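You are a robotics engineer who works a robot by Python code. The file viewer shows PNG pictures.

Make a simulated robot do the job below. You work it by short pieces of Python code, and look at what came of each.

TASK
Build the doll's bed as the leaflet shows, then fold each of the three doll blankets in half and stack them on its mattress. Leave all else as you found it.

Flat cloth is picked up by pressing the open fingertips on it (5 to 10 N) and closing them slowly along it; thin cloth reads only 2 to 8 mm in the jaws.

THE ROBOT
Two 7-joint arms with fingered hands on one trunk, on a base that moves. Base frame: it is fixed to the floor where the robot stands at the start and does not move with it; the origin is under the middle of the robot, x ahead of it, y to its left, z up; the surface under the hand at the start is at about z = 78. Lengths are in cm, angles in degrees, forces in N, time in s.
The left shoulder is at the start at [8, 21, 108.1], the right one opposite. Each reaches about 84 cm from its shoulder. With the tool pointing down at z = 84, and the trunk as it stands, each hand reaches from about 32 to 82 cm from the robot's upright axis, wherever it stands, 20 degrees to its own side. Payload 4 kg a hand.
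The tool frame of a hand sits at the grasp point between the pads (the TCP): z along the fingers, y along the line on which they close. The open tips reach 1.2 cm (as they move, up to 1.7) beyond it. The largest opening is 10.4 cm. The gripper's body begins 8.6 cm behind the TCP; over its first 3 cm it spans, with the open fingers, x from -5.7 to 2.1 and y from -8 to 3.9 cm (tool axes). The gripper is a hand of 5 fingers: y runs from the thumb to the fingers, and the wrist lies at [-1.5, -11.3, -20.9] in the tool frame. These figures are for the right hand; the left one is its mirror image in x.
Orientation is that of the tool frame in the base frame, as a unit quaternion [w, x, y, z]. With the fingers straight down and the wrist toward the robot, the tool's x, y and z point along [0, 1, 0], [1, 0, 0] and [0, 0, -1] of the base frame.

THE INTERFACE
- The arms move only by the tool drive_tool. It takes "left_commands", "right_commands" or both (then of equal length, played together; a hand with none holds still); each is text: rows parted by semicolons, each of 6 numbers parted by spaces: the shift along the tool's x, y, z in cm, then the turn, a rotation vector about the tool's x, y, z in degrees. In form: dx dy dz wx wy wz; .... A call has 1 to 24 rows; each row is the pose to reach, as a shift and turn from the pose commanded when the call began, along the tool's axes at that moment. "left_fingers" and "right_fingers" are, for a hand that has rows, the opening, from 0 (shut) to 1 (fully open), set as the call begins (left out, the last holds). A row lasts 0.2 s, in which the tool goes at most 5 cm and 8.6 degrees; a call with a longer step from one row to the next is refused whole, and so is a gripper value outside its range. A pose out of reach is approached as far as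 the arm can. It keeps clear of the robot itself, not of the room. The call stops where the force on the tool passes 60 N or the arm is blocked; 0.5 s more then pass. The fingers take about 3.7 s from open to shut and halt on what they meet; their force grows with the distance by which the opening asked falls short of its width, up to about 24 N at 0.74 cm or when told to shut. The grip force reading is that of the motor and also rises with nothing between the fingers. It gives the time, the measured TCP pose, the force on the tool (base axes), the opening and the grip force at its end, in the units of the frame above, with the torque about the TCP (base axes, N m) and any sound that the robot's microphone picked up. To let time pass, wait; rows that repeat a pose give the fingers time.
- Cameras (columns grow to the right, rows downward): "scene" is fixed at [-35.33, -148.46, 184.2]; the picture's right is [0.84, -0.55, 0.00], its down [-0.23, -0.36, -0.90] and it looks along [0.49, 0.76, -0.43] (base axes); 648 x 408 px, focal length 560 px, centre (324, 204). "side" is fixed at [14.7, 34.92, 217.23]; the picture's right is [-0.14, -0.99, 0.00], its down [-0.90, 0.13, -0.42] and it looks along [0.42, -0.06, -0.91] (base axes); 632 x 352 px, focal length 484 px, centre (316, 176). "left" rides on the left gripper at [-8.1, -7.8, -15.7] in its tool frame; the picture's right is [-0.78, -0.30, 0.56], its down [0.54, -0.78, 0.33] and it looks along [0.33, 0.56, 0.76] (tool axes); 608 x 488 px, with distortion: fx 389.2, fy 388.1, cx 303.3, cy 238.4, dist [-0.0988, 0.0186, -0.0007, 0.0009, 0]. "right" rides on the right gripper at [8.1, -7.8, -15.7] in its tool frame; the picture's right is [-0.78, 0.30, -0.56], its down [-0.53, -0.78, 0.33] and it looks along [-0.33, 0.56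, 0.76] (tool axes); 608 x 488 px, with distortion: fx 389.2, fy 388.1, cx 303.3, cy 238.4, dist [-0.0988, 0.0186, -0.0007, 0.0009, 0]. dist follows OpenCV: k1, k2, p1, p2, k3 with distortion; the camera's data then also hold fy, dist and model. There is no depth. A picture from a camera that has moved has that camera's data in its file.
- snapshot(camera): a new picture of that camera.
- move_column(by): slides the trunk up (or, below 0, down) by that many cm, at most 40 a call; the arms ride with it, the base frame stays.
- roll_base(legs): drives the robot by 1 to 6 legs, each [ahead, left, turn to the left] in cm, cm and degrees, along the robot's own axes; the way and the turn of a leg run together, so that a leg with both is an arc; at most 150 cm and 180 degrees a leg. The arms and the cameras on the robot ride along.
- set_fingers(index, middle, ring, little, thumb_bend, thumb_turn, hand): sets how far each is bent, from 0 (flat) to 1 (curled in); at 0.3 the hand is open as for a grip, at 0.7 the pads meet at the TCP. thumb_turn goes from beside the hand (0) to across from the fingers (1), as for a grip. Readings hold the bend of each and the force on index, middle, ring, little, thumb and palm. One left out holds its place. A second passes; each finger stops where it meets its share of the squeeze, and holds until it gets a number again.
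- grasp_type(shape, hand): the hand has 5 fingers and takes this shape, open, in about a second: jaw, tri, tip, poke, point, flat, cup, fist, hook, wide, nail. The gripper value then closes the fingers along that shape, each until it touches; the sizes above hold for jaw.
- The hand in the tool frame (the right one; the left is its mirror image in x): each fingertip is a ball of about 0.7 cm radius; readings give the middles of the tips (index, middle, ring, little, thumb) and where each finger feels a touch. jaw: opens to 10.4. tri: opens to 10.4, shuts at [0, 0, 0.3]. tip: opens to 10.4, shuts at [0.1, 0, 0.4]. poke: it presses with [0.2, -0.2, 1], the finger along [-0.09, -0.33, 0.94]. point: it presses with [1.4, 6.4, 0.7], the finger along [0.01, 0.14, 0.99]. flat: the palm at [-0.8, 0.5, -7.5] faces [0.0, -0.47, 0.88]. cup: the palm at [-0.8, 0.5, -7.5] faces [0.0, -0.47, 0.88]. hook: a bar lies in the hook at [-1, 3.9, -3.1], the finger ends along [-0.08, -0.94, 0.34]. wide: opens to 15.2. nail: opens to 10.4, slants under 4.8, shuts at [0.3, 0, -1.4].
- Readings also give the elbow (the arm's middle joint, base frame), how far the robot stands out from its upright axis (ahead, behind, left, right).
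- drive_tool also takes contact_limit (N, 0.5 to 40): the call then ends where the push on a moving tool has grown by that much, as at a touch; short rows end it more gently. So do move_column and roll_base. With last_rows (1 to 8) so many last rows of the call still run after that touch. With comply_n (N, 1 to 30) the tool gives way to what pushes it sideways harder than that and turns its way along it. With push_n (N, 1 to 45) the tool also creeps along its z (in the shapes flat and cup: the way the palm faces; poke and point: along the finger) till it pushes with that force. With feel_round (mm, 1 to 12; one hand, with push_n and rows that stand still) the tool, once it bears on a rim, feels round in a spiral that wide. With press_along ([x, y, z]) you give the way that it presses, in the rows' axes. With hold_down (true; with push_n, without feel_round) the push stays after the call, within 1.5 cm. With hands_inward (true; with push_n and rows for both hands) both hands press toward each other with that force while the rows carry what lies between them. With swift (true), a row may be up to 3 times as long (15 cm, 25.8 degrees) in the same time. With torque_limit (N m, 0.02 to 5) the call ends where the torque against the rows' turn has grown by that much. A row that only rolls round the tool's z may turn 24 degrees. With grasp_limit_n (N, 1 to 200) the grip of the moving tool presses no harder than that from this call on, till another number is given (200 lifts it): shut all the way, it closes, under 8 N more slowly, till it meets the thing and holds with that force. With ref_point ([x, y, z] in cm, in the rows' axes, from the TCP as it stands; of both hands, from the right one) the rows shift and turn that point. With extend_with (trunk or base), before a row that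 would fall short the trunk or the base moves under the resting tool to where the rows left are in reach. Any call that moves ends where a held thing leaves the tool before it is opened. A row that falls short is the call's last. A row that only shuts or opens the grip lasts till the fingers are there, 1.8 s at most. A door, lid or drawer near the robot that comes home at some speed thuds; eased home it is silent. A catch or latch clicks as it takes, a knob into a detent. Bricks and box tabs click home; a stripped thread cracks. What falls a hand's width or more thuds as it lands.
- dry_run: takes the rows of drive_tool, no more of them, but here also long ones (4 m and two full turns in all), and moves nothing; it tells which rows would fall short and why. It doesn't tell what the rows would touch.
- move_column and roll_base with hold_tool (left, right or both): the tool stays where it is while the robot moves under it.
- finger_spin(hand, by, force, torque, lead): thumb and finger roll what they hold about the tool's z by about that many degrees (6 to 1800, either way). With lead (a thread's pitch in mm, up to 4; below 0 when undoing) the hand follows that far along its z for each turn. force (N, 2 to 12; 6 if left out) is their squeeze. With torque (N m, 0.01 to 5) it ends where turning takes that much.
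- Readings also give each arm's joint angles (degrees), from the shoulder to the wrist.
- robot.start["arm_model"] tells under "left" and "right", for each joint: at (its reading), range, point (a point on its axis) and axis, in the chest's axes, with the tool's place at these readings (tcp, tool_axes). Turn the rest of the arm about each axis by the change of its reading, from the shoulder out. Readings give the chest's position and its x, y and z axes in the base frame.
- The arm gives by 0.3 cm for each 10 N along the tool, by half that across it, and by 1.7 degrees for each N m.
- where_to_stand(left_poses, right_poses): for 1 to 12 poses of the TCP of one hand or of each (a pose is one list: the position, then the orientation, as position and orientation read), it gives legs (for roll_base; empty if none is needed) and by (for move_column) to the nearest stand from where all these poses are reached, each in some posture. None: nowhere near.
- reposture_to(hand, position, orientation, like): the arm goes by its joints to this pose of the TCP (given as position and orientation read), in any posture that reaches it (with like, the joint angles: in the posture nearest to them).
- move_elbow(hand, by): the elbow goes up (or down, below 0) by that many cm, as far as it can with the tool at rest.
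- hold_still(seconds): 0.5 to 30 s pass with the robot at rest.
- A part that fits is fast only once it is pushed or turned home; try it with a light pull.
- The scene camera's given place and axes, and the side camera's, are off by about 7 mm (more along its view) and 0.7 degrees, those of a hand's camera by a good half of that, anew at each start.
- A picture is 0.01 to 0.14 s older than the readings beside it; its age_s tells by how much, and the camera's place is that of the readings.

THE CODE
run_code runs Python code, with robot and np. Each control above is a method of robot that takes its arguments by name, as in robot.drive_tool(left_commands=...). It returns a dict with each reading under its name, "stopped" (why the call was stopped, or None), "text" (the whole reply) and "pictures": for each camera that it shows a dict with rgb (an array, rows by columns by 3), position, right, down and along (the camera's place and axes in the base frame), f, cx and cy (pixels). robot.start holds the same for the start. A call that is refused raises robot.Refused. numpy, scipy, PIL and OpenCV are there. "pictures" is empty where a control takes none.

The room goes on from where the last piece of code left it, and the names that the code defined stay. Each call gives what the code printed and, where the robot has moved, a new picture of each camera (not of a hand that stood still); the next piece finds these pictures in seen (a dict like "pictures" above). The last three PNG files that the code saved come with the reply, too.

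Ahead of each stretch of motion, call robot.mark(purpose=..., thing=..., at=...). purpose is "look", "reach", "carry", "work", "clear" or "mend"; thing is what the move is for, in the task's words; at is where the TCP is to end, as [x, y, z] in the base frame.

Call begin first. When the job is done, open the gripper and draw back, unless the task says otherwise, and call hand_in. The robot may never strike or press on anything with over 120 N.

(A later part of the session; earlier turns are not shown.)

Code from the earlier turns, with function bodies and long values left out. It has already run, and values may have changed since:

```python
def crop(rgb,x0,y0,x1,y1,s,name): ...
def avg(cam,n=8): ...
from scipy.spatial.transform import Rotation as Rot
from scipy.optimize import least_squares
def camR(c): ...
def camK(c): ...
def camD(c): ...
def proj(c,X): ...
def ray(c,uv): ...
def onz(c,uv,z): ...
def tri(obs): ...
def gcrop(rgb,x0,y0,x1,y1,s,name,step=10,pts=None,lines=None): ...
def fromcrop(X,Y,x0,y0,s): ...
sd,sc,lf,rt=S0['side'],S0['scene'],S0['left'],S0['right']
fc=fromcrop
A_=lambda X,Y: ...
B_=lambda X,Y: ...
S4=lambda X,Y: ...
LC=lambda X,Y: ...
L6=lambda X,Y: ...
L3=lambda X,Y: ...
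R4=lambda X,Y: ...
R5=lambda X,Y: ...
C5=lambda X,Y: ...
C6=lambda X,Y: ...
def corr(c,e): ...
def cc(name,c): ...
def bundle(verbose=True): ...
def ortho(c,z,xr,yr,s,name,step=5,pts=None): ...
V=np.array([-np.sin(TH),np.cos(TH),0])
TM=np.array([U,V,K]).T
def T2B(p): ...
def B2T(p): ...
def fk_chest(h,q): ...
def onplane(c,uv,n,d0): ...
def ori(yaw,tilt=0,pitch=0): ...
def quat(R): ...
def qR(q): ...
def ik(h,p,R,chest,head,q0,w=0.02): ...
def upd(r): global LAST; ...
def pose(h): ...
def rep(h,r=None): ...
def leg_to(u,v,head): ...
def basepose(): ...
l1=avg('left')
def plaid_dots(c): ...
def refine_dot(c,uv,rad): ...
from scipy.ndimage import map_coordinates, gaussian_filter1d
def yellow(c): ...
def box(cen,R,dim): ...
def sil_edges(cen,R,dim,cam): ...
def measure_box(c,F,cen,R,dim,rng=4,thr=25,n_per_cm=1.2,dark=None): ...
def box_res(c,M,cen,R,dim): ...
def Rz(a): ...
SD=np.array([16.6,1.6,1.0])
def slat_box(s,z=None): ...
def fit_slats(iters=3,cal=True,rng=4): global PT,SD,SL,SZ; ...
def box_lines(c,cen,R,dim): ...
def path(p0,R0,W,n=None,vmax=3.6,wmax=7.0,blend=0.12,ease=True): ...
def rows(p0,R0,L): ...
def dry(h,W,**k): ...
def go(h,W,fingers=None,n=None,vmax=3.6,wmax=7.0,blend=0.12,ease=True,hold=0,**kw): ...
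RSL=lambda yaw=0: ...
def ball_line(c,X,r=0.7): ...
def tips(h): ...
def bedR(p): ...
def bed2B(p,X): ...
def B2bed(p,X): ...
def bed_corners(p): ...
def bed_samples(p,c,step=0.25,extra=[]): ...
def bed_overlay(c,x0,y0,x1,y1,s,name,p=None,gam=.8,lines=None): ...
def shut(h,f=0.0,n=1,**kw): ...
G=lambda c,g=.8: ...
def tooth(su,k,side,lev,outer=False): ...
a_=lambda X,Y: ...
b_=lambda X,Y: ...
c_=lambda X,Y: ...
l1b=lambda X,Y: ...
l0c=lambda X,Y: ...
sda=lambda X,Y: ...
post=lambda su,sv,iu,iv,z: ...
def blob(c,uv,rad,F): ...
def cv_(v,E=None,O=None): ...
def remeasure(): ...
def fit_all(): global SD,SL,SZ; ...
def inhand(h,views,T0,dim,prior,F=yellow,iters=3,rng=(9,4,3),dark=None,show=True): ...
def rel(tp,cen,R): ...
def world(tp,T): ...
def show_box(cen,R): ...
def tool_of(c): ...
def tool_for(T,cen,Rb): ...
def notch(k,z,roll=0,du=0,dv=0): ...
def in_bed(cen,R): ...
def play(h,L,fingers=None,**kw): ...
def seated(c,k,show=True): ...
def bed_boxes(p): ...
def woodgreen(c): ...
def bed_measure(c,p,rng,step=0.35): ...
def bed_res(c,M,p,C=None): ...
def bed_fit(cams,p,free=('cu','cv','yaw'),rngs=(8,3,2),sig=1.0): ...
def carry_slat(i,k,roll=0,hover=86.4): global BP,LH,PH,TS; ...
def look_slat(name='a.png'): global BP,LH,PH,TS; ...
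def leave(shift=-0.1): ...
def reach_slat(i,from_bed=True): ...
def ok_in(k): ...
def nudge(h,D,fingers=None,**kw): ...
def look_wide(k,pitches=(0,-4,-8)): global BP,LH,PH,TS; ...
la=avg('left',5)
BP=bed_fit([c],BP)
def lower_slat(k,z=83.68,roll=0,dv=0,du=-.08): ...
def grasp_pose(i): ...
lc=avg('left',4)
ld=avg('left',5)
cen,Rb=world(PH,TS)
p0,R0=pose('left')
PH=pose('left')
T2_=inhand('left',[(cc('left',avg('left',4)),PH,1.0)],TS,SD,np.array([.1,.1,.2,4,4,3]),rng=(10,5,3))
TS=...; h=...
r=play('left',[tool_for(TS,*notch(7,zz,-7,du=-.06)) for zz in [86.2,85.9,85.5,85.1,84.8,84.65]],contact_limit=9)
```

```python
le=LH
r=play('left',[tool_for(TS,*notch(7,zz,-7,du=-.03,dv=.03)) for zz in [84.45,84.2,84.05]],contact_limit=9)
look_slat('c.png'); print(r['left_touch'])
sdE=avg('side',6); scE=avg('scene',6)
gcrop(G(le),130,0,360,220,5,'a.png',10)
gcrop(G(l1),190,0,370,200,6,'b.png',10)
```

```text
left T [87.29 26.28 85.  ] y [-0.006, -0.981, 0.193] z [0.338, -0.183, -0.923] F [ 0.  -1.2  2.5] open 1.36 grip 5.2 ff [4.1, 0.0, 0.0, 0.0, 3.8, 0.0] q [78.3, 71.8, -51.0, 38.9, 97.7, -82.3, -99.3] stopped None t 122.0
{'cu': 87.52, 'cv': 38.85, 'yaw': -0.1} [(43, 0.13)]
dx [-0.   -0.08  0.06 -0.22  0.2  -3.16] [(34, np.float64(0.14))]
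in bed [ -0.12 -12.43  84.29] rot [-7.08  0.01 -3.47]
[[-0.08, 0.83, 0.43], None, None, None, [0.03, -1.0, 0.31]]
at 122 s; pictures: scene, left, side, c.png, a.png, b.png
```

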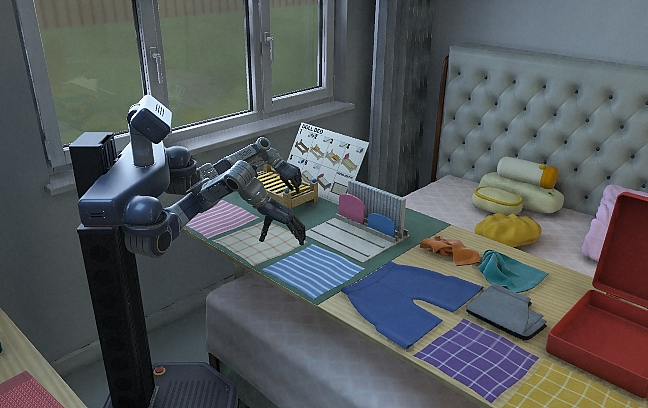

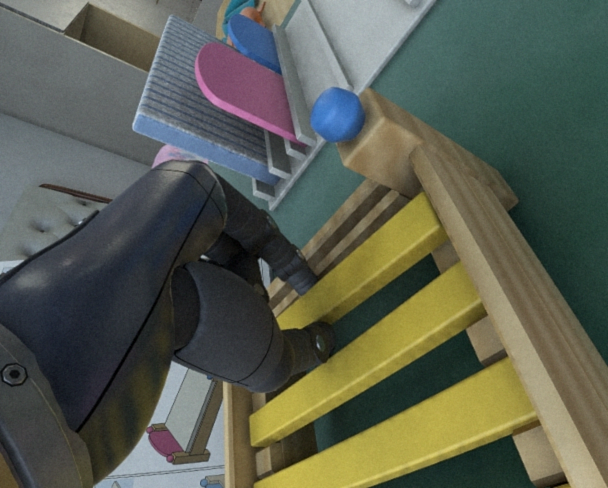

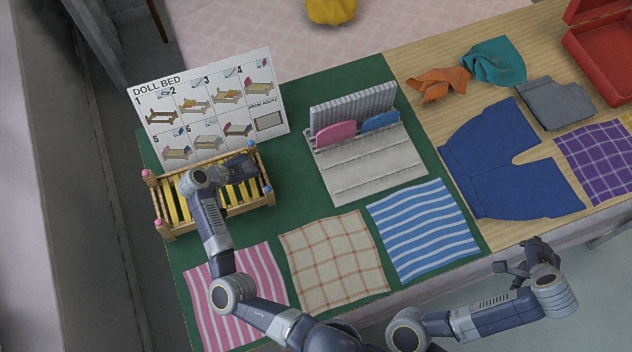

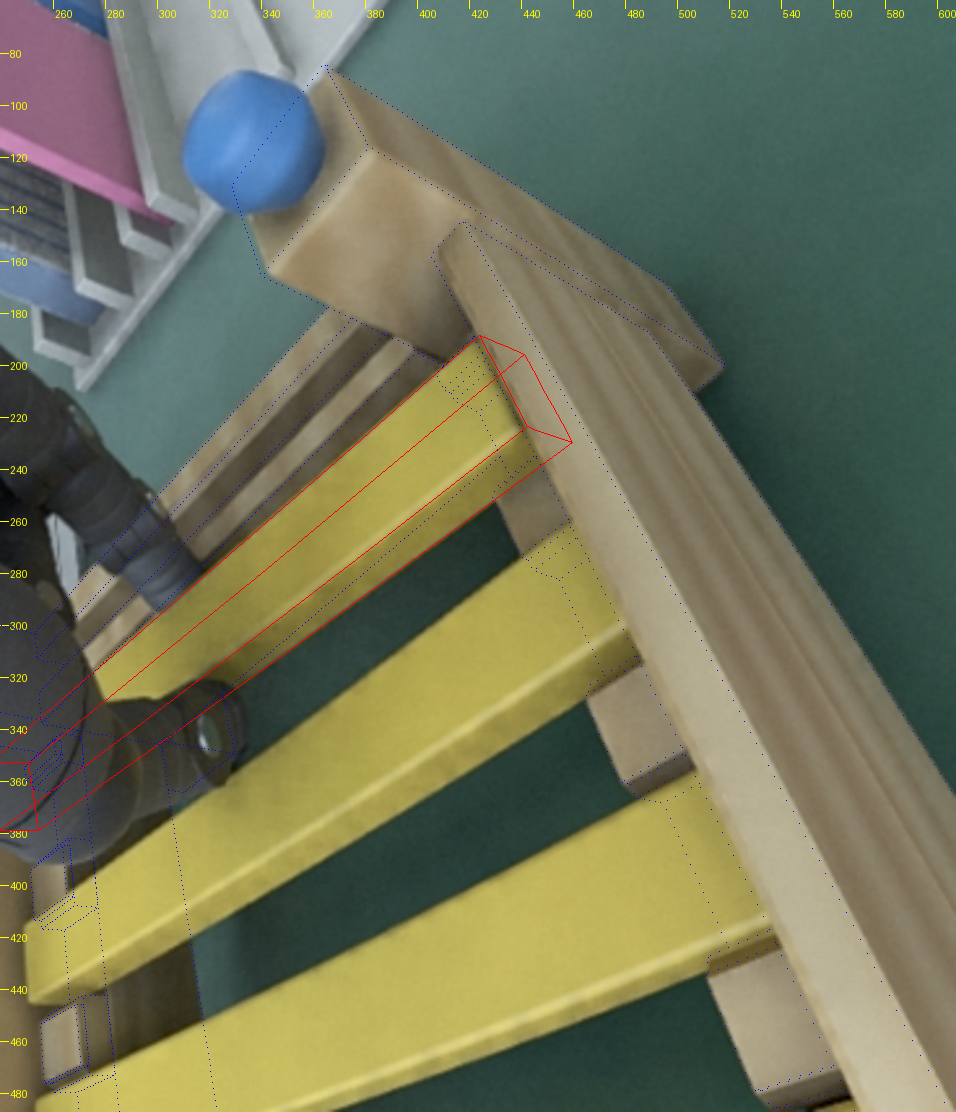

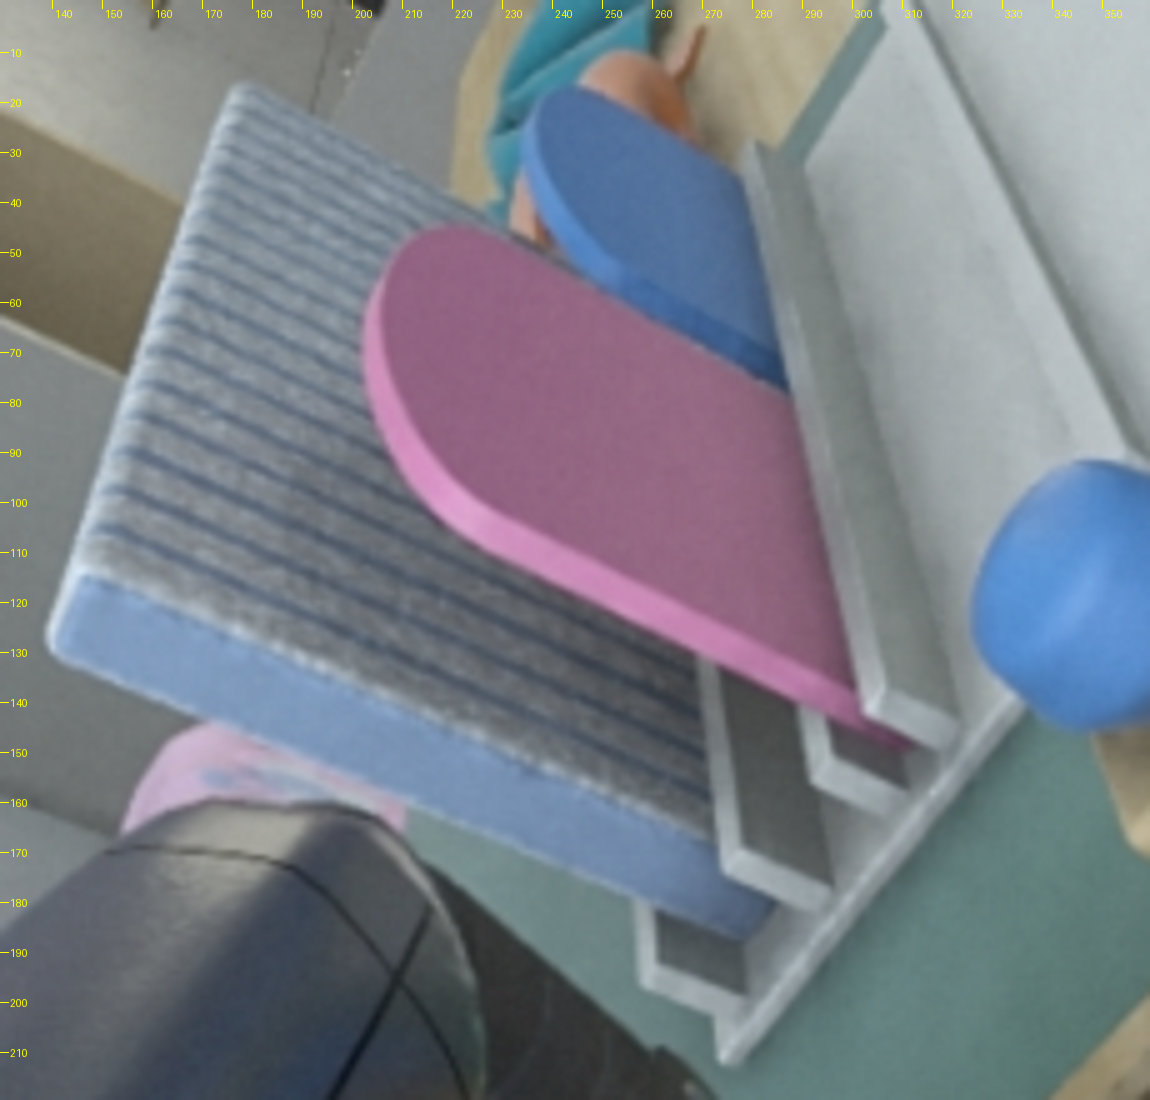

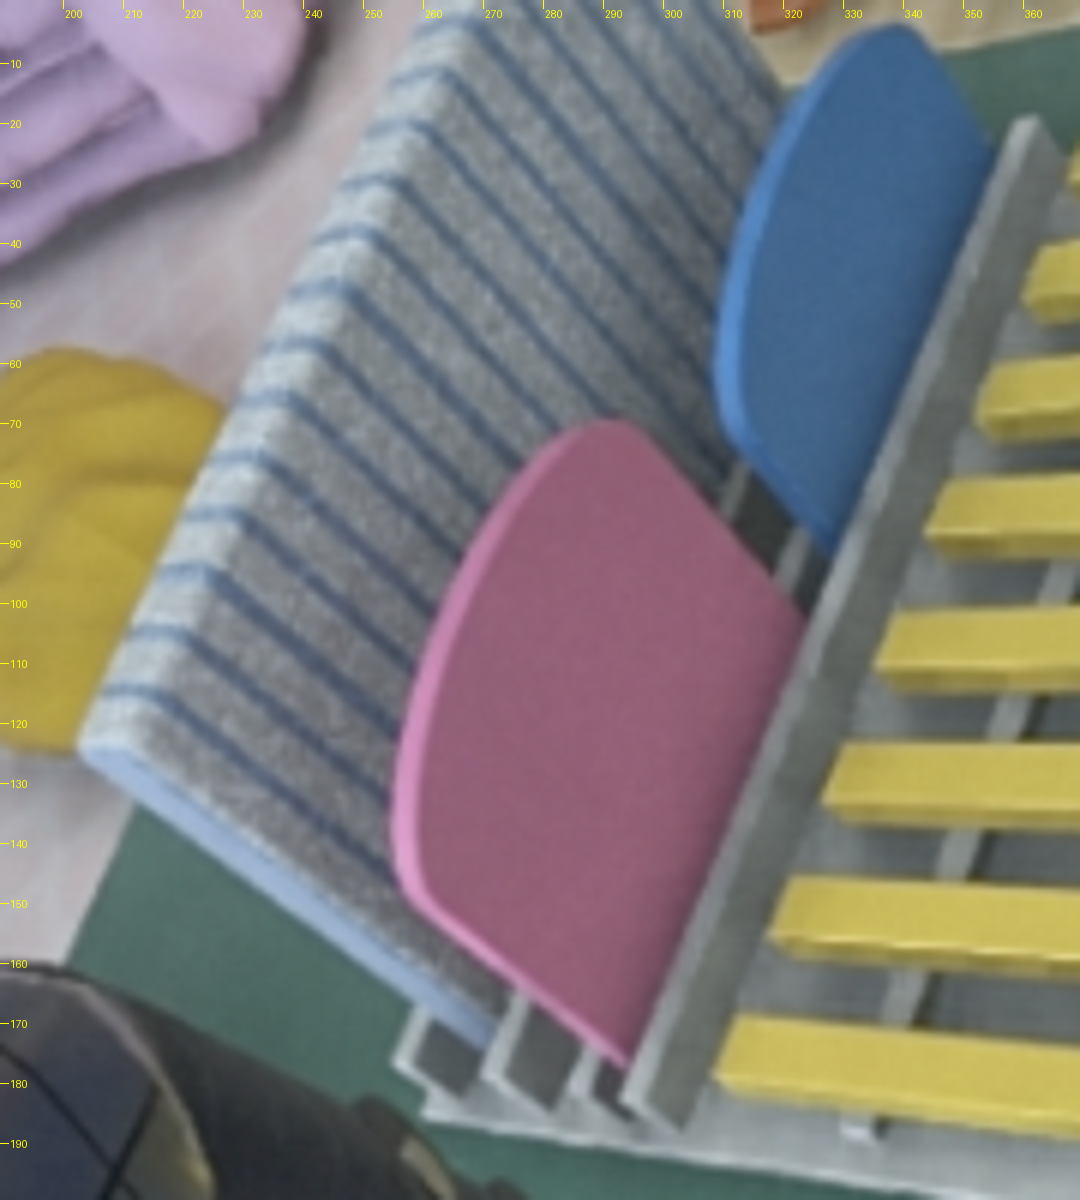

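```python
robot.mark(purpose='mend',thing='eighth slat',at=(pose('left')[0]-[0,0,.25]).tolist())
p0,R0=pose('left')
L=[(p0+T2B(d),Rz(a)@R0) for d,a in [([.04,0,.35],.5),([.08,.02,.45],2.1),([.08,.02,.3],2.1),([.08,.02,.1],2.1),([.08,.02,-.05],2.1)]]
r=play('left',L,contact_limit=9)
look_slat('c.png'); print(r['left_touch'])
```

```text
left T [87.42 26.31 84.8 ] y [0.027, -0.98, 0.199] z [0.347, -0.178, -0.921] F [-0.8 -0.1 -0.8] open 1.33 grip 3.4 ff [3.0, 0.0, 0.0, 0.1, 3.2, 0.0] q [79.2, 70.6, -50.8, 41.1, 96.9, -80.5, -97.3] stopped None t 123.4
{'cu': 87.49, 'cv': 38.88, 'yaw': 0.02} [(45, 0.2)]
dx [-0.    0.03 -0.03  0.29 -0.06  2.05] [(37, np.float64(0.14))]
in bed [  0.02 -12.41  84.06] rot [-7.17 -0.21  0.41]
[[0.07, 0.7, 0.35], None, None, None, [-0.02, -1.08, 0.24]]
at 123 s; pictures: scene, side, c.png
```

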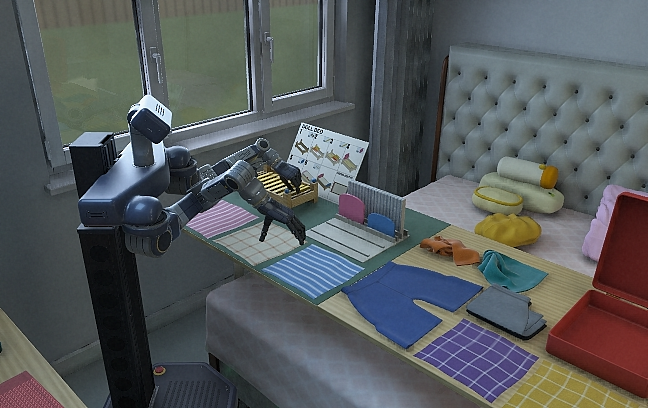

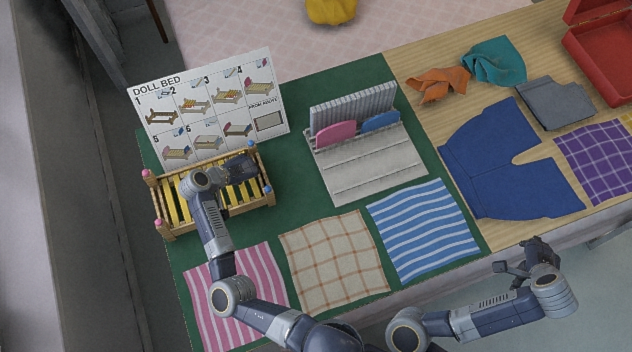

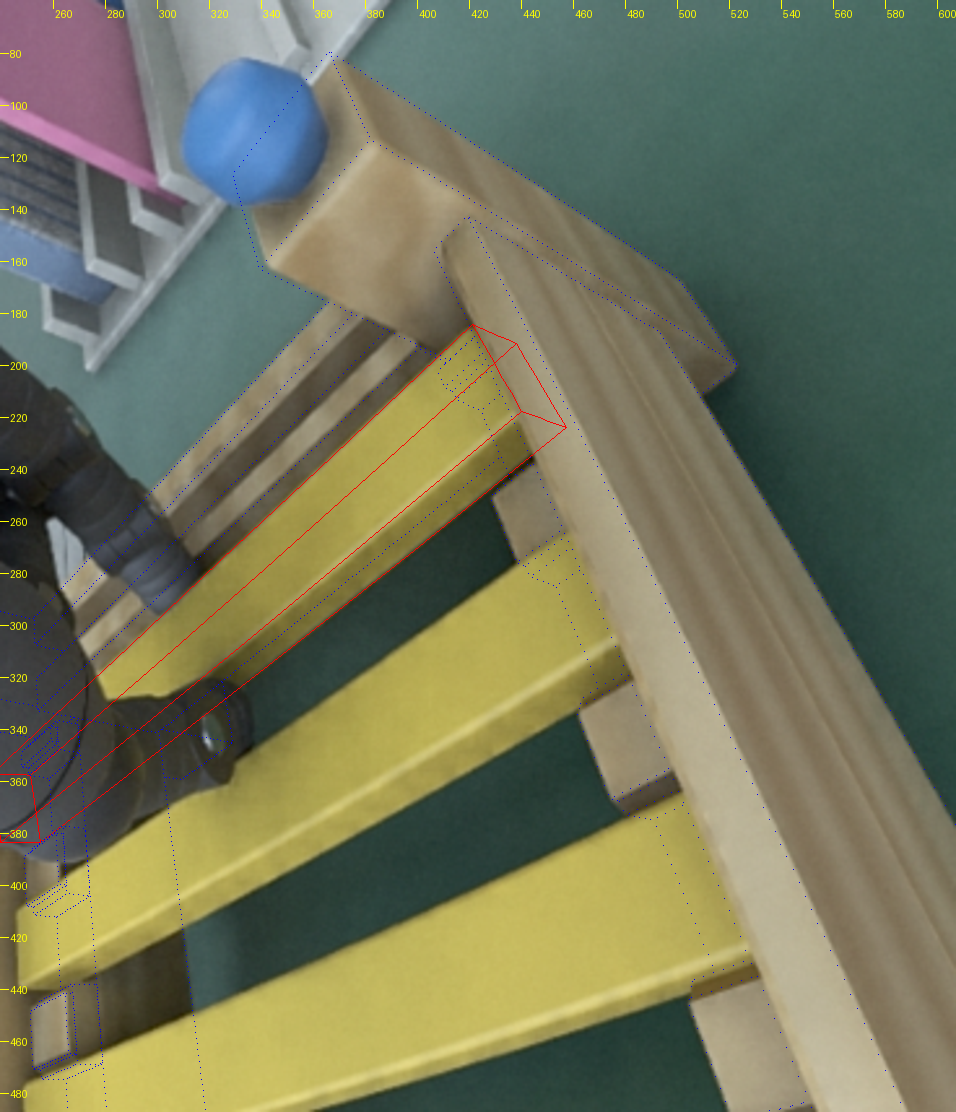

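```python
from scipy.spatial import ConvexHull
def pinkF(c):
    im=c['rgb'].astype(np.float32); return np.minimum(im[...,0]-im[...,1],(im[...,2]-im[...,1])*2+10)
def blueF(c):
    im=c['rgb'].astype(np.float32); return im[...,2]-im[...,0]
def board_verts(W,t,H,sag,rc=0.9):
    # board frame: x across the thickness, y along the width, z up from the bottom edge
    ys=np.linspace(-1,1,17); ys=np.sin(ys*np.pi/2); top=[(y*W/2,H-sag*y*y-rc*(1-np.sqrt(max(0,1-abs(y)**14)))) for y in ys]
    o=[(-W/2,0)]+top+[(W/2,0)]
    return np.array([[s*t/2,y,z] for s in(-1,1) for y,z in o])
def measure_hull(c,F,Xw,rng,thr=18,step=4):
    Y=(Xw-c['position'])@camR(c)
    if (Y[:,2]<2).any(): return []
    n2=Y[:,:2]/Y[:,2:]; hv=ConvexHull(n2).vertices; H,W=F.shape; out=[]; ss=np.arange(-rng-3,rng+3.01,.25); c0=proj(c,Xw.mean(0))[0]
    for i,j in zip(hv,np.roll(hv,-1)):
        Lp=np.linalg.norm(n2[i]-n2[j])*c['f']; n=int(Lp/step+.5)
        for t in (np.arange(n)+.5)/max(n,1):
            X=Xw[i]*(1-t)+Xw[j]*t; y=(X-c['position'])@camR(c)
            if np.hypot(y[0],y[1])>1.2*y[2]: continue
            p,p2=proj(c,[X,X+(Xw[j]-Xw[i])*.01])
            if not(8<p[0]<W-8 and 8<p[1]<H-8): continue
            d=(p2-p)/np.linalg.norm(p2-p); nn=np.array([d[1],-d[0]])
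            if nn@(p-c0)<0: nn=-nn
            pr=np.mean([map_coordinates(F,[p[1]+k*d[1]+ss*nn[1],p[0]+k*d[0]+ss*nn[0]],order=1) for k in(-1,0,1)],0)
            g=-gaussian_filter1d(pr,2,order=1); g[:12]=0;g[-12:]=0; k=int(np.argmax(g))
            if k<=12 or k>=len(ss)-13: continue
            hi,lo=pr[k-8],pr[k+8]
            if hi-lo<thr or hi<thr or lo>.55*hi: continue
            mid=(hi+lo)/2; seg=pr[k-8:k+9]; kk=np.where((seg[:-1]>=mid)&(seg[1:]<mid))[0]
            if not len(kk): continue
            kk=kk[np.argmin(abs(kk-8))]; s=ss[k-8+kk]+.25*(seg[kk]-mid)/(seg[kk]-seg[kk+1]); out.append((i,j,t,p+nn*s,nn))
    return out
def hull_res(c,M,Xw):
    if not M: return np.zeros(0)
    X=np.array([Xw[i]*(1-t)+Xw[j]*t for i,j,t,_,_ in M]); return ((proj(c,X)-np.array([m[3] for m in M]))*np.array([m[4] for m in M])).sum(1)
def hull_fit(cams,F,model,x0,sig,rngs=(8,5,3,2),thr=18):
    x=np.array(x0,float); Fs=[F(c) for c in cams]
    for rg in rngs:
        M=[measure_hull(c,f,model(x),rg if c.get('dist') is not None else min(rg,3),thr,step=(4 if c.get('dist') is not None else 2)) for c,f in zip(cams,Fs)]
        x=least_squares(lambda x:np.concatenate([hull_res(c,m,model(x))/.7 for c,m in zip(cams,M)]+[(x-x0)/sig]),x,loss='cauchy').x
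    print(x,[(len(m),round(float(np.median(abs(hull_res(c,m,model(x))))),2) if m else 0) for c,m in zip(cams,M)]); return x
def hull_lines(c,Xw):
    n=len(Xw)//2; L=[]
    for o in(0,n):
        for i in range(n): L.append(proj(c,np.linspace(Xw[o+i],Xw[o+(i+1)%n],4)))
    return L
def board_pose(x): return T2B(x[:3]),TM@Rot.from_rotvec(np.radians([0,x[4],x[3]])).as_matrix()
def board_model(x):
    p,R=board_pose(x); return p+board_verts(*x[5:10])@R.T
cE=cc('left',le); c1=cv_('l1')
print('pink bottom left',B2T(tri([(cE,fc(912,745,130,0,5)),(c1,fc(640,1090,190,0,6))])[0]))
print('matt top left near',B2T(tri([(cE,fc(82,567,130,0,5)),(c1,fc(128,748,190,0,6))])[0]),'far',B2T(tri([(cE,fc(45,645,130,0,5)),(c1,fc(78,748,190,0,6))])[0]))
print('matt top right near',B2T(tri([(cE,fc(250,85,130,0,5)),(cc('side',sd),B_(858,120))])[0]))
print('matt bottom left',B2T(onz(cE,[fc(780,905,130,0,5),fc(755,938,130,0,5)],78.75)))
print('rack',B2T(onz(cE,[fc(962,725,130,0,5),fc(940,752,130,0,5),fc(908,793,130,0,5),fc(890,817,130,0,5),fc(833,888,130,0,5),fc(815,912,130,0,5),fc(748,997,130,0,5)],78.75)))
print('rack top',B2T(onplane(cE,[fc(872,688,130,0,5),fc(810,780,130,0,5),fc(722,872,130,0,5),fc(640,985,130,0,5)],V,4.9)))
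cams=[cE,c1,cc('left',la),cv_('l0'),cc('side',sdE)]
sig=np.array([1,1,.05,2,3,1,.3,1,1,.5])
XP=hull_fit(cams,pinkF,board_model,[89.9,-3.2,78.7,-.3,0,13.2,.8,11.8,1.8,.9],sig)
XB=hull_fit([cE,c1,cc('side',sdE),cv_('r0'),cv_('l2')],blueF,board_model,[89.9,-18.4,78.7,-.3,0,13.2,.8,8.2,1.8,.9],sig,thr=30)
gcrop(G(le),130,0,360,220,5,'a.png',10,lines=hull_lines(cE,board_model(XP))+hull_lines(cE,board_model(XB)))
gcrop(G(l1),190,0,370,200,6,'b.png',10,lines=hull_lines(c1,board_model(XP))+hull_lines(c1,board_model(XB)))
```

```text
pink bottom left [90.88  3.8  78.93]
matt top left near [95.18  3.13 94.43] far [97.06  3.15 94.49]
matt top right near [ 95.15 -24.79  94.17]
matt bottom left [[95.91  3.29 78.75]
 [96.97  3.29 78.75]]
rack [[89.4   4.82 78.75]
 [90.15  4.79 78.75]
 [91.28  4.79 78.75]
 [91.94  4.82 78.75]
 [94.07  4.76 78.75]
 [94.78  4.78 78.75]
 [97.52  4.74 78.75]]
rack top [[89.53  4.9  80.83]
 [91.91  4.9  80.73]
 [94.71  4.9  81.1 ]
 [98.17  4.9  81.1 ]]
[90.72 -2.99 79.9  -0.49  0.02 13.29  0.69 11.19  1.77  1.32] [(65, 0.14), (51, 0.17), (58, 0.1), (23, 0.17), (59, 0.1)]
[ 90.66 -18.56  80.37  -0.25  -0.58  13.18   0.74   7.26   1.76   1.32] [(38, 0.33), (51, 0.28), (51, 0.32), (26, 0.13), (24, 0.17)]
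at 123 s; pictures: a.png, b.png
```

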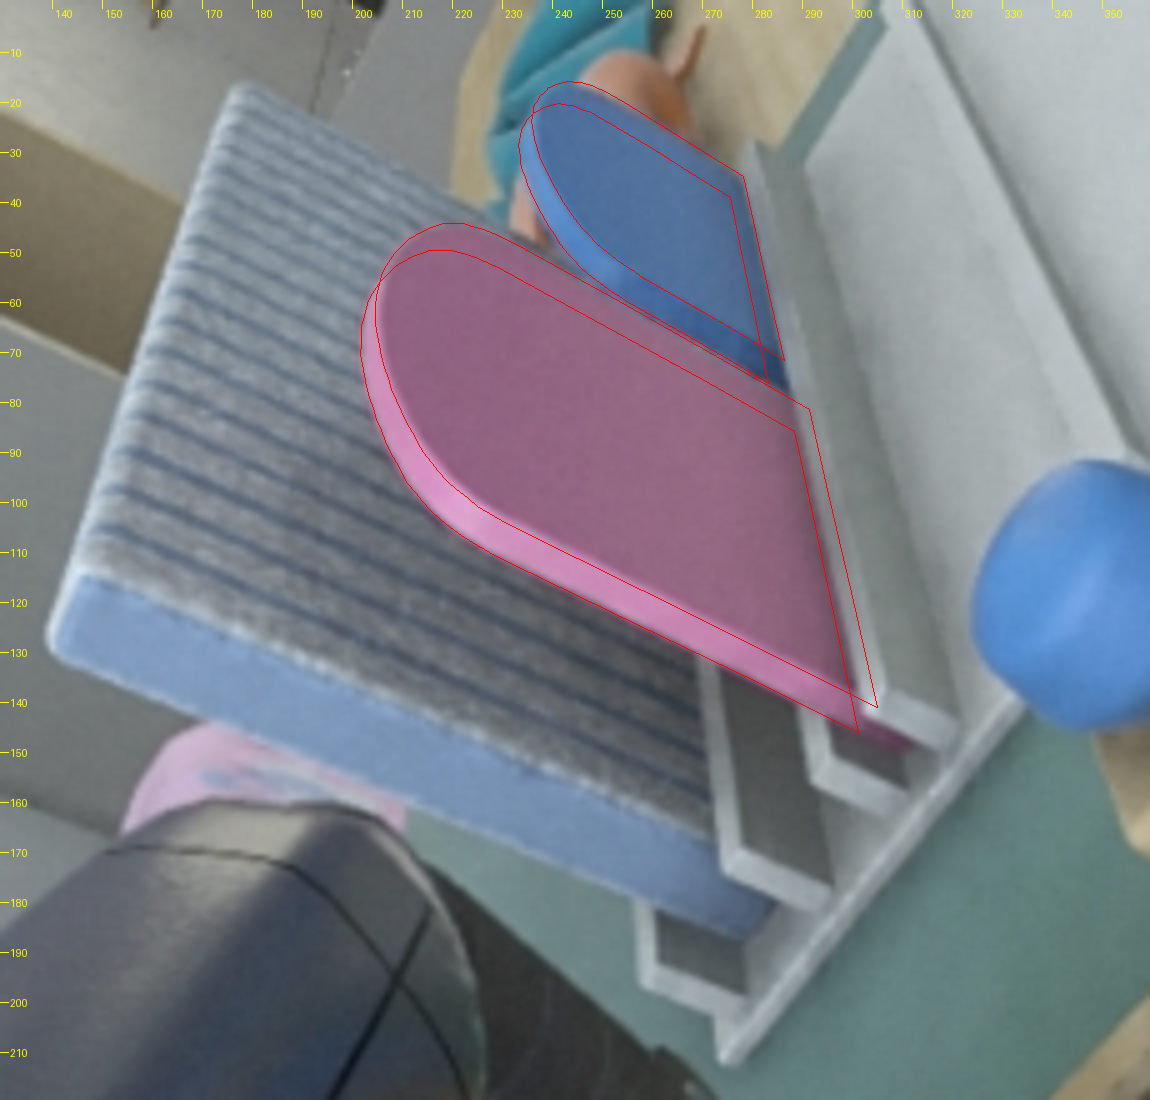

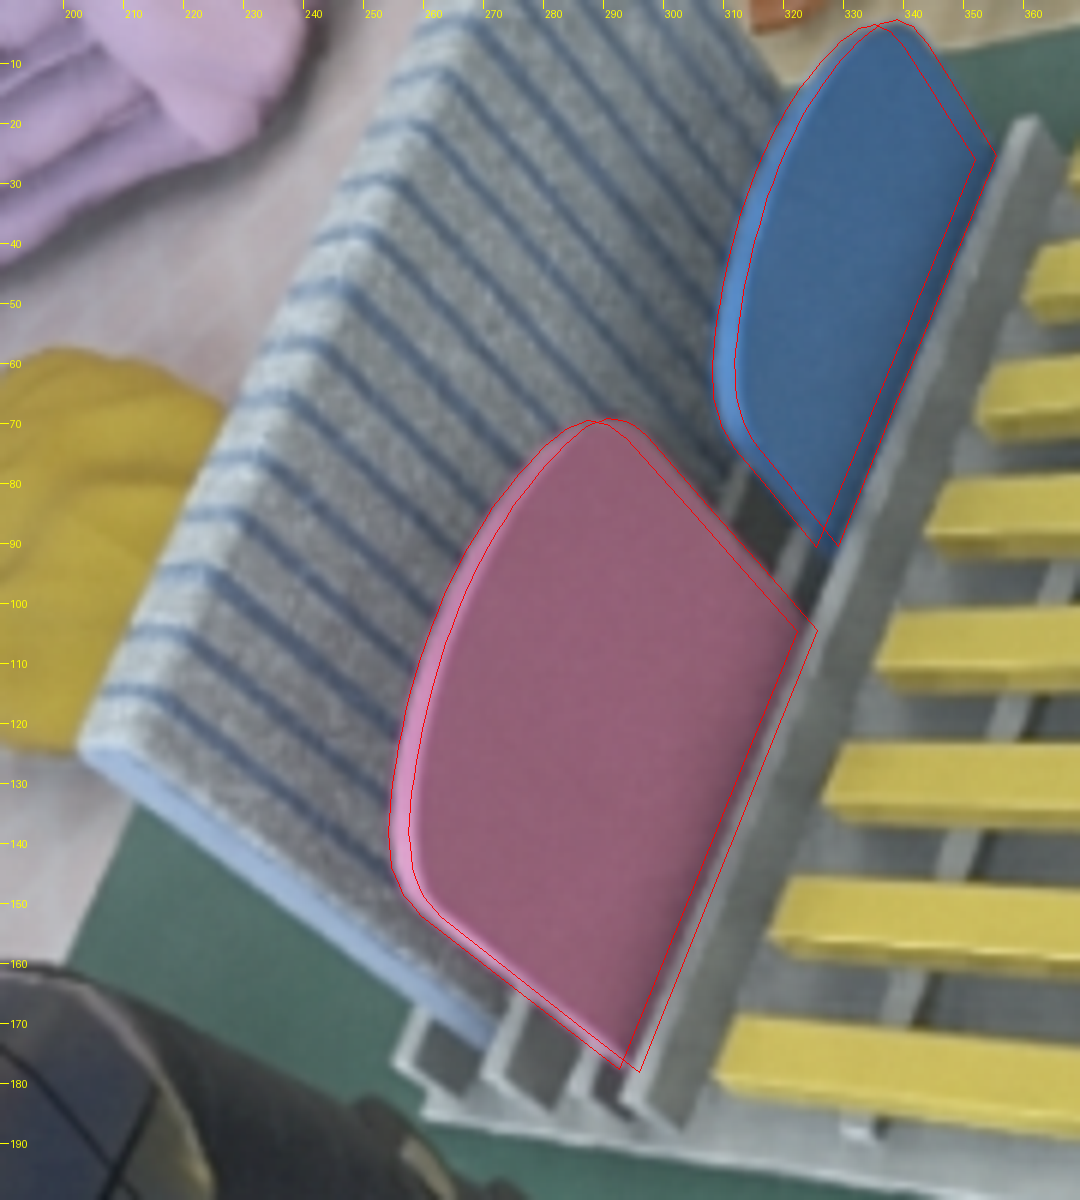

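```python
BP.update(yaw=-0.15)
PINK=[13.29,0.75,12.45,1.77,1.32]; BLUE=[13.25,0.75,9.0,1.77,1.32]
gP=T2B([90.6,-3.0,89.3]); RB=Rz(-.4)@ori(0,-25,-10); print(B2T(RB.T))
robot.mark(purpose='clear',thing='eighth slat',at=T2B([86,24,95]).tolist())
p0,R0=pose('left'); pt=B2T(p0)
L=[(T2B(pt+d),R0) for d in ([0,0,.05],[0,0,.15],[0,0,.3])]
L+=path(L[-1][0],R0,[(T2B(pt+[0,0,4]),R0),(T2B([86,24,95]),ori(-78,12,-3))],n=6,ease=False)
r=play('left',L,0.2)
lg=avg('left',5); c=cc('left',lg); BP=bed_fit([c],BP)
seated(c,7)
bed_overlay(c,240,150,608,488,3,'a.png',lines=box_lines(c,*notch(7,83.58),SD))
```

```text
[[ 0.08  0.91 -0.42]
 [ 0.98 -0.01  0.17]
 [ 0.15 -0.42 -0.89]]
left T [86.02 23.91 94.98] y [0.211, -0.976, 0.051] z [0.215, -0.005, -0.977] F [-1.1 -1.2  0. ] open 1.8 grip 0.2 ff [0.0, 0.0, 0.1, 0.1, 0.1, 0.1] q [77.6, 83.3, -54.0, 49.7, 92.5, -85.2, -67.6] stopped None t 126.1
{'cu': 87.58, 'cv': 38.9, 'yaw': -0.41} [(71, 0.33)]
dx [ 0.   -0.05  0.12  2.12  0.09  0.03] [(66, np.float64(0.3))]
in bed [  0.   -12.45  83.67] rot [2.12 0.09 0.03]
at 126 s; pictures: scene, left, side, a.png
```

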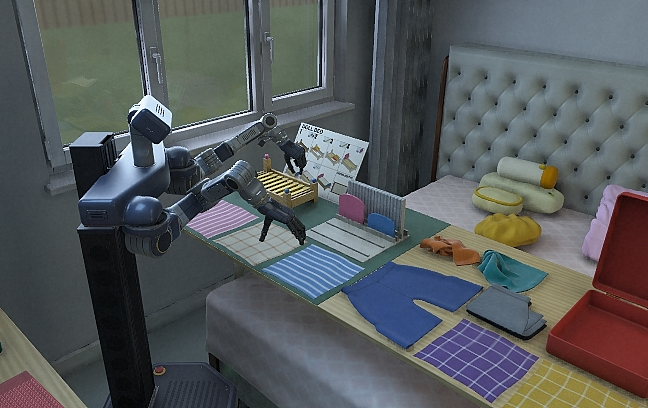

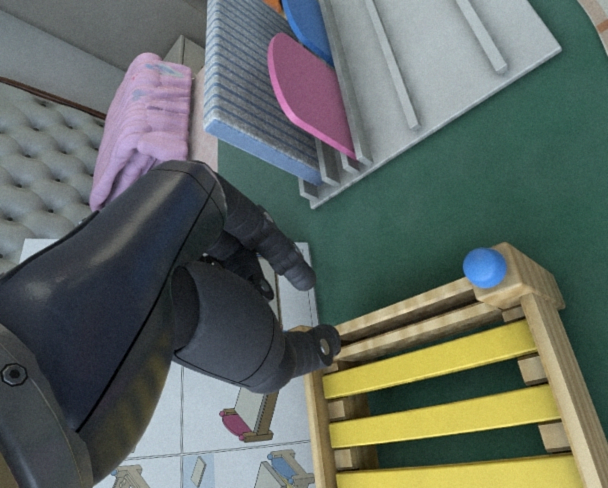

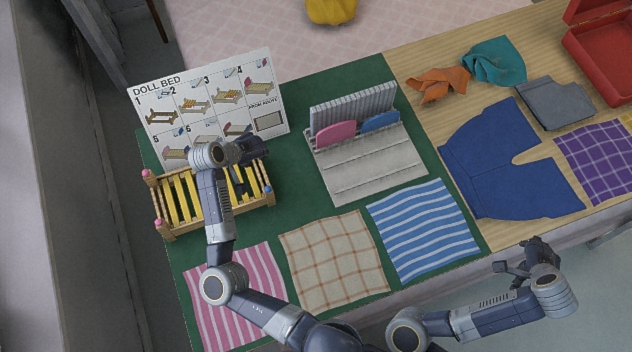

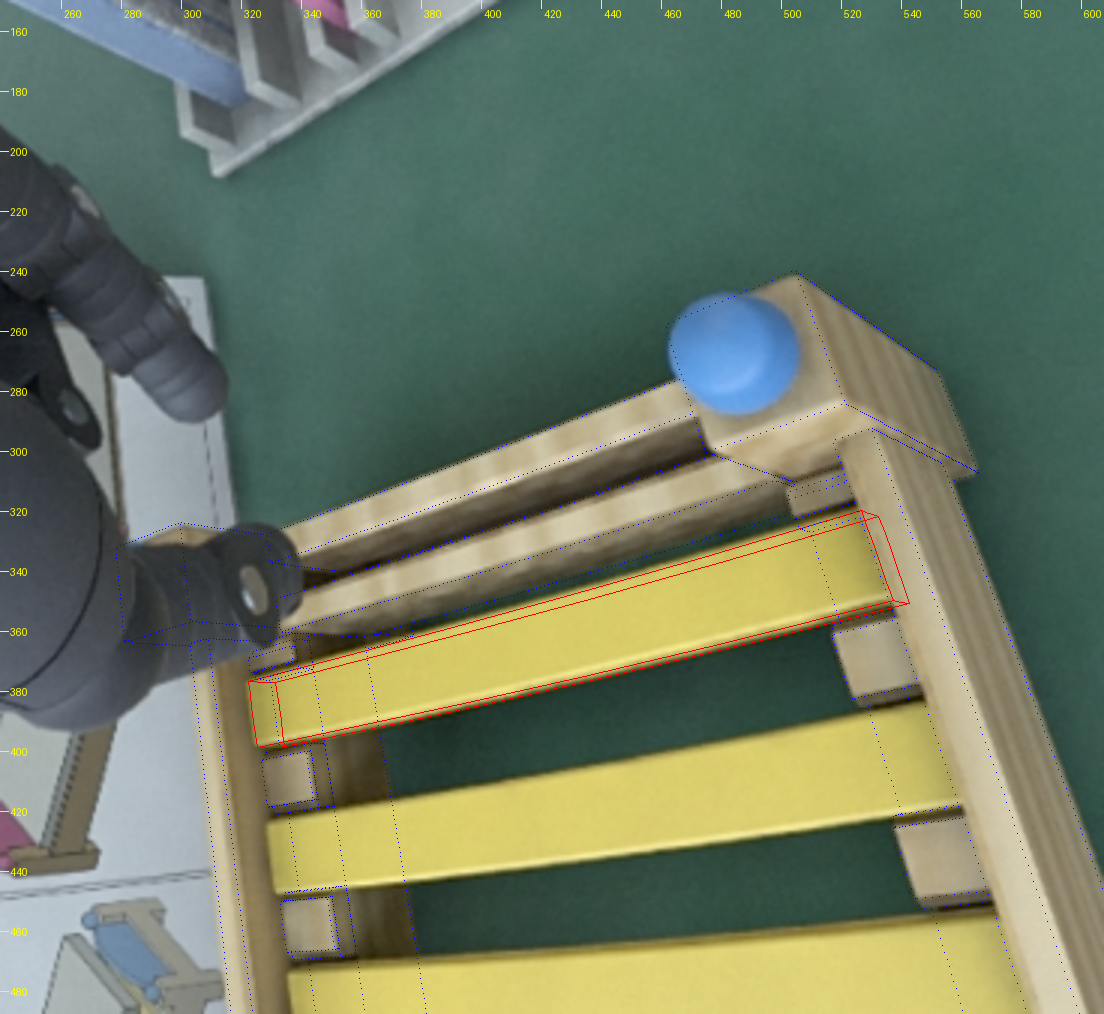

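```python
BP.update(cu=87.55,cv=38.89,yaw=-0.25)
RP=Rz(90)@RB
r=dry('left',[(T2B([88,6,98]),RB),(gP,RB),(gP+[0,0,8],RB),(T2B([87.5,25,104]),Rz(45)@RB),(T2B([87.5,54.6,104]),RP),(T2B([87.5,54.6,91.5]),RP),(T2B([87.5,54.6,98]),RP),(T2B([88,0,100]),RB),(T2B([90.6,-18.55,96]),RB),(T2B([90.6,-18.55,85.9]),RB),(T2B([90,-15,97]),RB),(T2B([87.5,23.2,100]),RP),(T2B([87.5,23.2,88]),RP)])
if 'every row is in reach' in r['text']:
    robot.mark(purpose='reach',thing='headboard',at=gP.tolist())
    r=upd(robot.grasp_type(shape='tri',hand='left'))
    r=go('left',[(T2B([87,8,97]),Rz(-15)@RB),(T2B([90.0,-2.5,94.5]),RB)],fingers=0.22,n=16,blend=.15)
    print(r['left_fingertips'])
    lh=avg('left',5); c=cc('left',lh)
    XP=hull_fit([c,cE,c1,cc('side',sdE)],pinkF,board_model,XP,sig,rngs=(4,2))
    gcrop(G(lh),0,0,608,488,2,'a.png',20,lines=hull_lines(c,board_model(XP)))
```

```text
every row is in reach
left fingertips at the last pose, as now bent (base frame): [[79.8, 44.0, 87.9], [77.6, 40.6, 91.7], [75.8, 39.9, 91.7], [74.6, 39.5, 91.8], [80.5, 40.5, 87.3]]
left T [90.07 -2.5  94.5 ] y [0.984, -0.009, 0.176] z [0.156, -0.422, -0.893] F [-1.  -0.1 -0.3] open 2.2 grip 0.1 ff [0.0, 0.1, 0.0, 0.0, 0.0, 0.0] q [54.7, 80.7, -67.9, 63.1, 48.8, -56.7, 58.8] stopped None t 130.7
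    ["left joints allow a turn about the tool's z of: [80.0, -70.0]"]
[[-1.0, 1.84, 0.38], [0.94, 1.83, 0.46], [2.46, -0.72, -5.6], [3.7, -0.79, -6.21], [0.01, -1.99, 0.28]]
[90.74 -3.03 79.66 -0.55 -0.19 13.36  0.64 11.41  1.7   1.41] [(108, 0.23), (64, 0.18), (59, 0.2), (59, 0.14)]
at 131 s; pictures: scene, left, side, a.png
```

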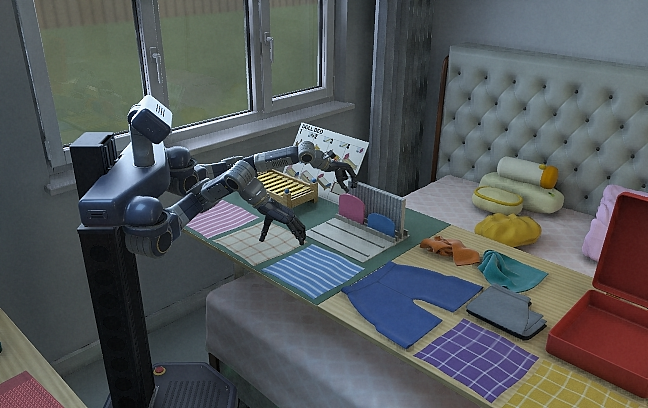

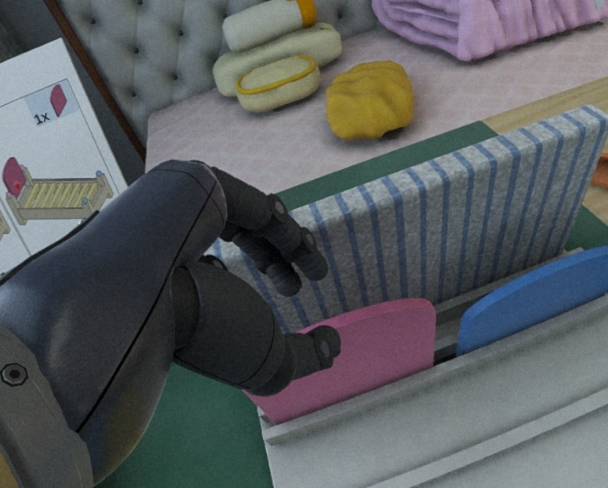

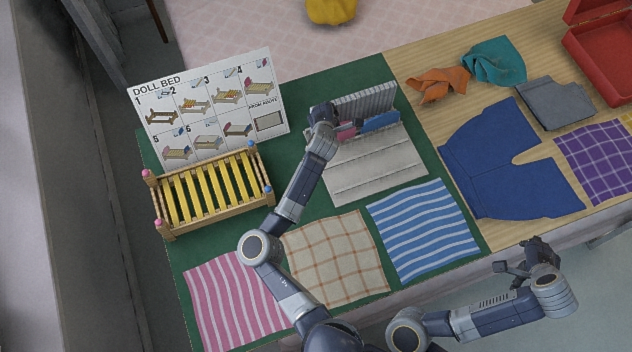

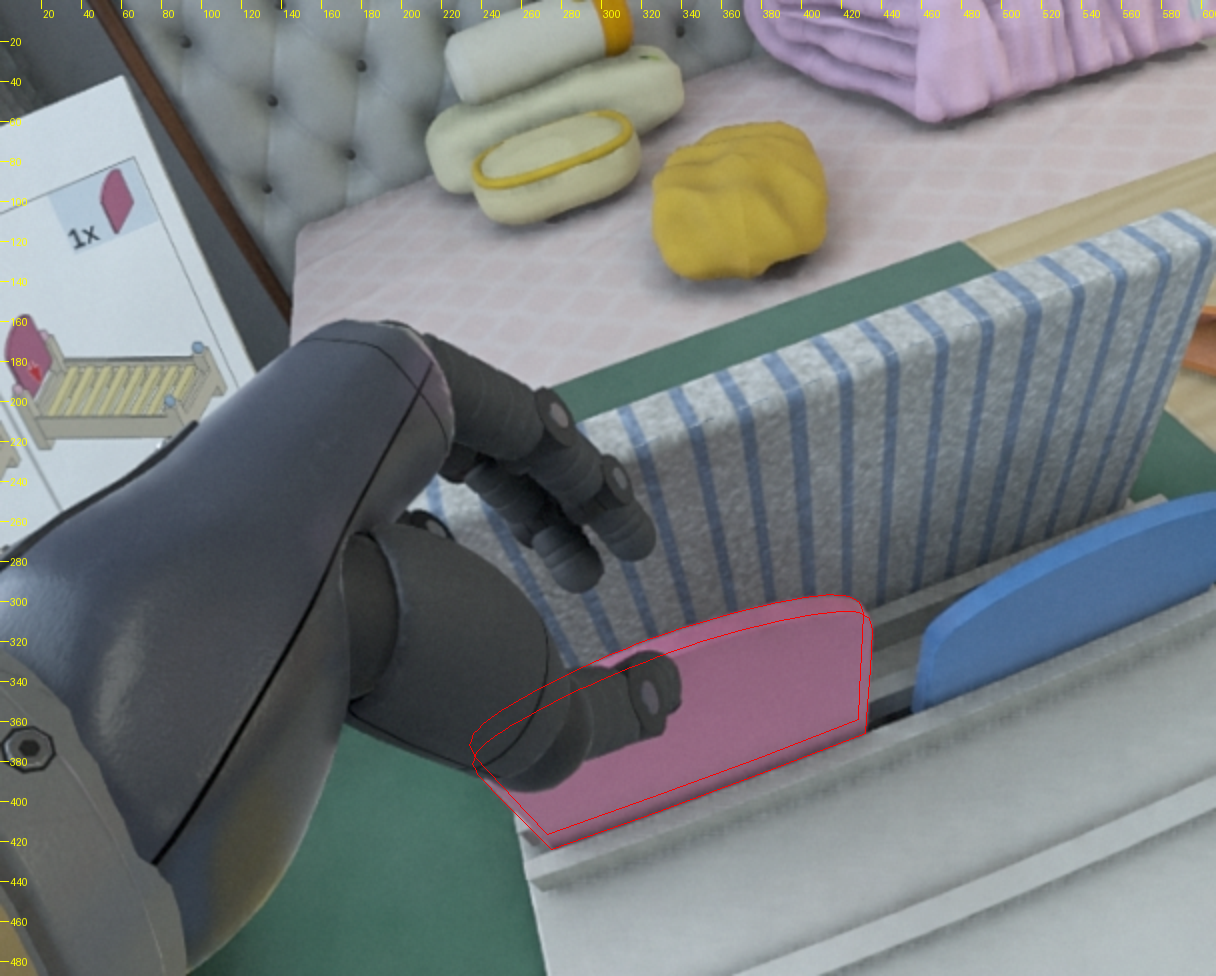

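```python
gP=T2B([90.7,-2.9,89.1])
r=go('left',[(T2B([90.6,-2.9,92.6]),RB),(gP,RB)],n=7,vmax=1.5)
r=shut('left',0.0,1,grasp_limit_n=12); print(r['left_fingertips'],r['left_touch'])
li=avg('left',5); PH=pose('left'); c=cc('left',li)
def held_board(dims,F,T0,cams,sig6,rngs=(10,5,3),thr=18):
    Vb=board_verts(*dims); tp=pose('left')
    def pl(x): 
        # turn about the pinch point
        R=T0[1]@Rot.from_rotvec(np.radians(x[3:])).as_matrix(); q=T0[1].T@(-T0[0])
        return T0[0]+T0[1]@q-R@q+T0[1]@x[:3],R
    def model(x):
        p,R=world(tp,pl(x)); return p+Vb@R.T
    x=hull_fit(cams,F,model,np.zeros(6),np.array(sig6),rngs,thr); T=pl(x); show_box(*world(tp,T)); return T,model(x)
PINK=[13.33,0.7,12.42,1.73,1.36]
TB,Xw=held_board(PINK,pinkF,rel(PH,T2B([90.73,-3.02,78.65]),Rz(-.5)@TM),[c],[.2,.1,.01,.3,4,3])
gcrop(G(li),150,150,608,488,2.6,'a.png',20,lines=hull_lines(c,Xw))
```

```text
left T [90.67 -2.84 89.03] y [0.985, -0.004, 0.175] z [0.157, -0.421, -0.893] F [-2.2 -0.3 -1.6] open 2.2 grip 0.0 ff [0.0, 0.1, 0.1, 0.0, 0.1, 0.0] q [53.9, 75.3, -70.6, 60.9, 44.4, -50.9, 60.5] stopped None t 132.3
    ["left joints allow a turn about the tool's z of: [80.0, -70.0]"]
left T [90.65 -2.85 89.05] y [0.985, -0.001, 0.174] z [0.158, -0.421, -0.893] F [-2.1  0.3 -0.6] open 0.0 grip 11.7 ff [9.1, 4.3, 0.1, 0.0, 13.7, 0.0] q [53.9, 75.4, -70.5, 60.9, 44.4, -51.1, 60.5] stopped None t 134.0
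   tips [-1.05, 0.72, 0.5] [-0.05, -1.13, 0.26]
[[-1.05, 0.72, 0.5], [0.84, 0.76, 0.38], [2.53, -0.66, -6.04], [3.49, -0.67, -6.76], [-0.05, -1.13, 0.26]] [[-0.99, 0.27, 0.39], [0.88, 0.21, 0.25], None, None, [0.08, -0.59, 0.38]]
[-0.48  0.15  0.47 -2.04 -4.11 -0.91] [(121, 0.27)]
centre [90.99 -3.25 79.16] rot(u,v,z) [-2.05 -4.1  -1.41]
at 134 s; pictures: scene, left, side, a.png
```

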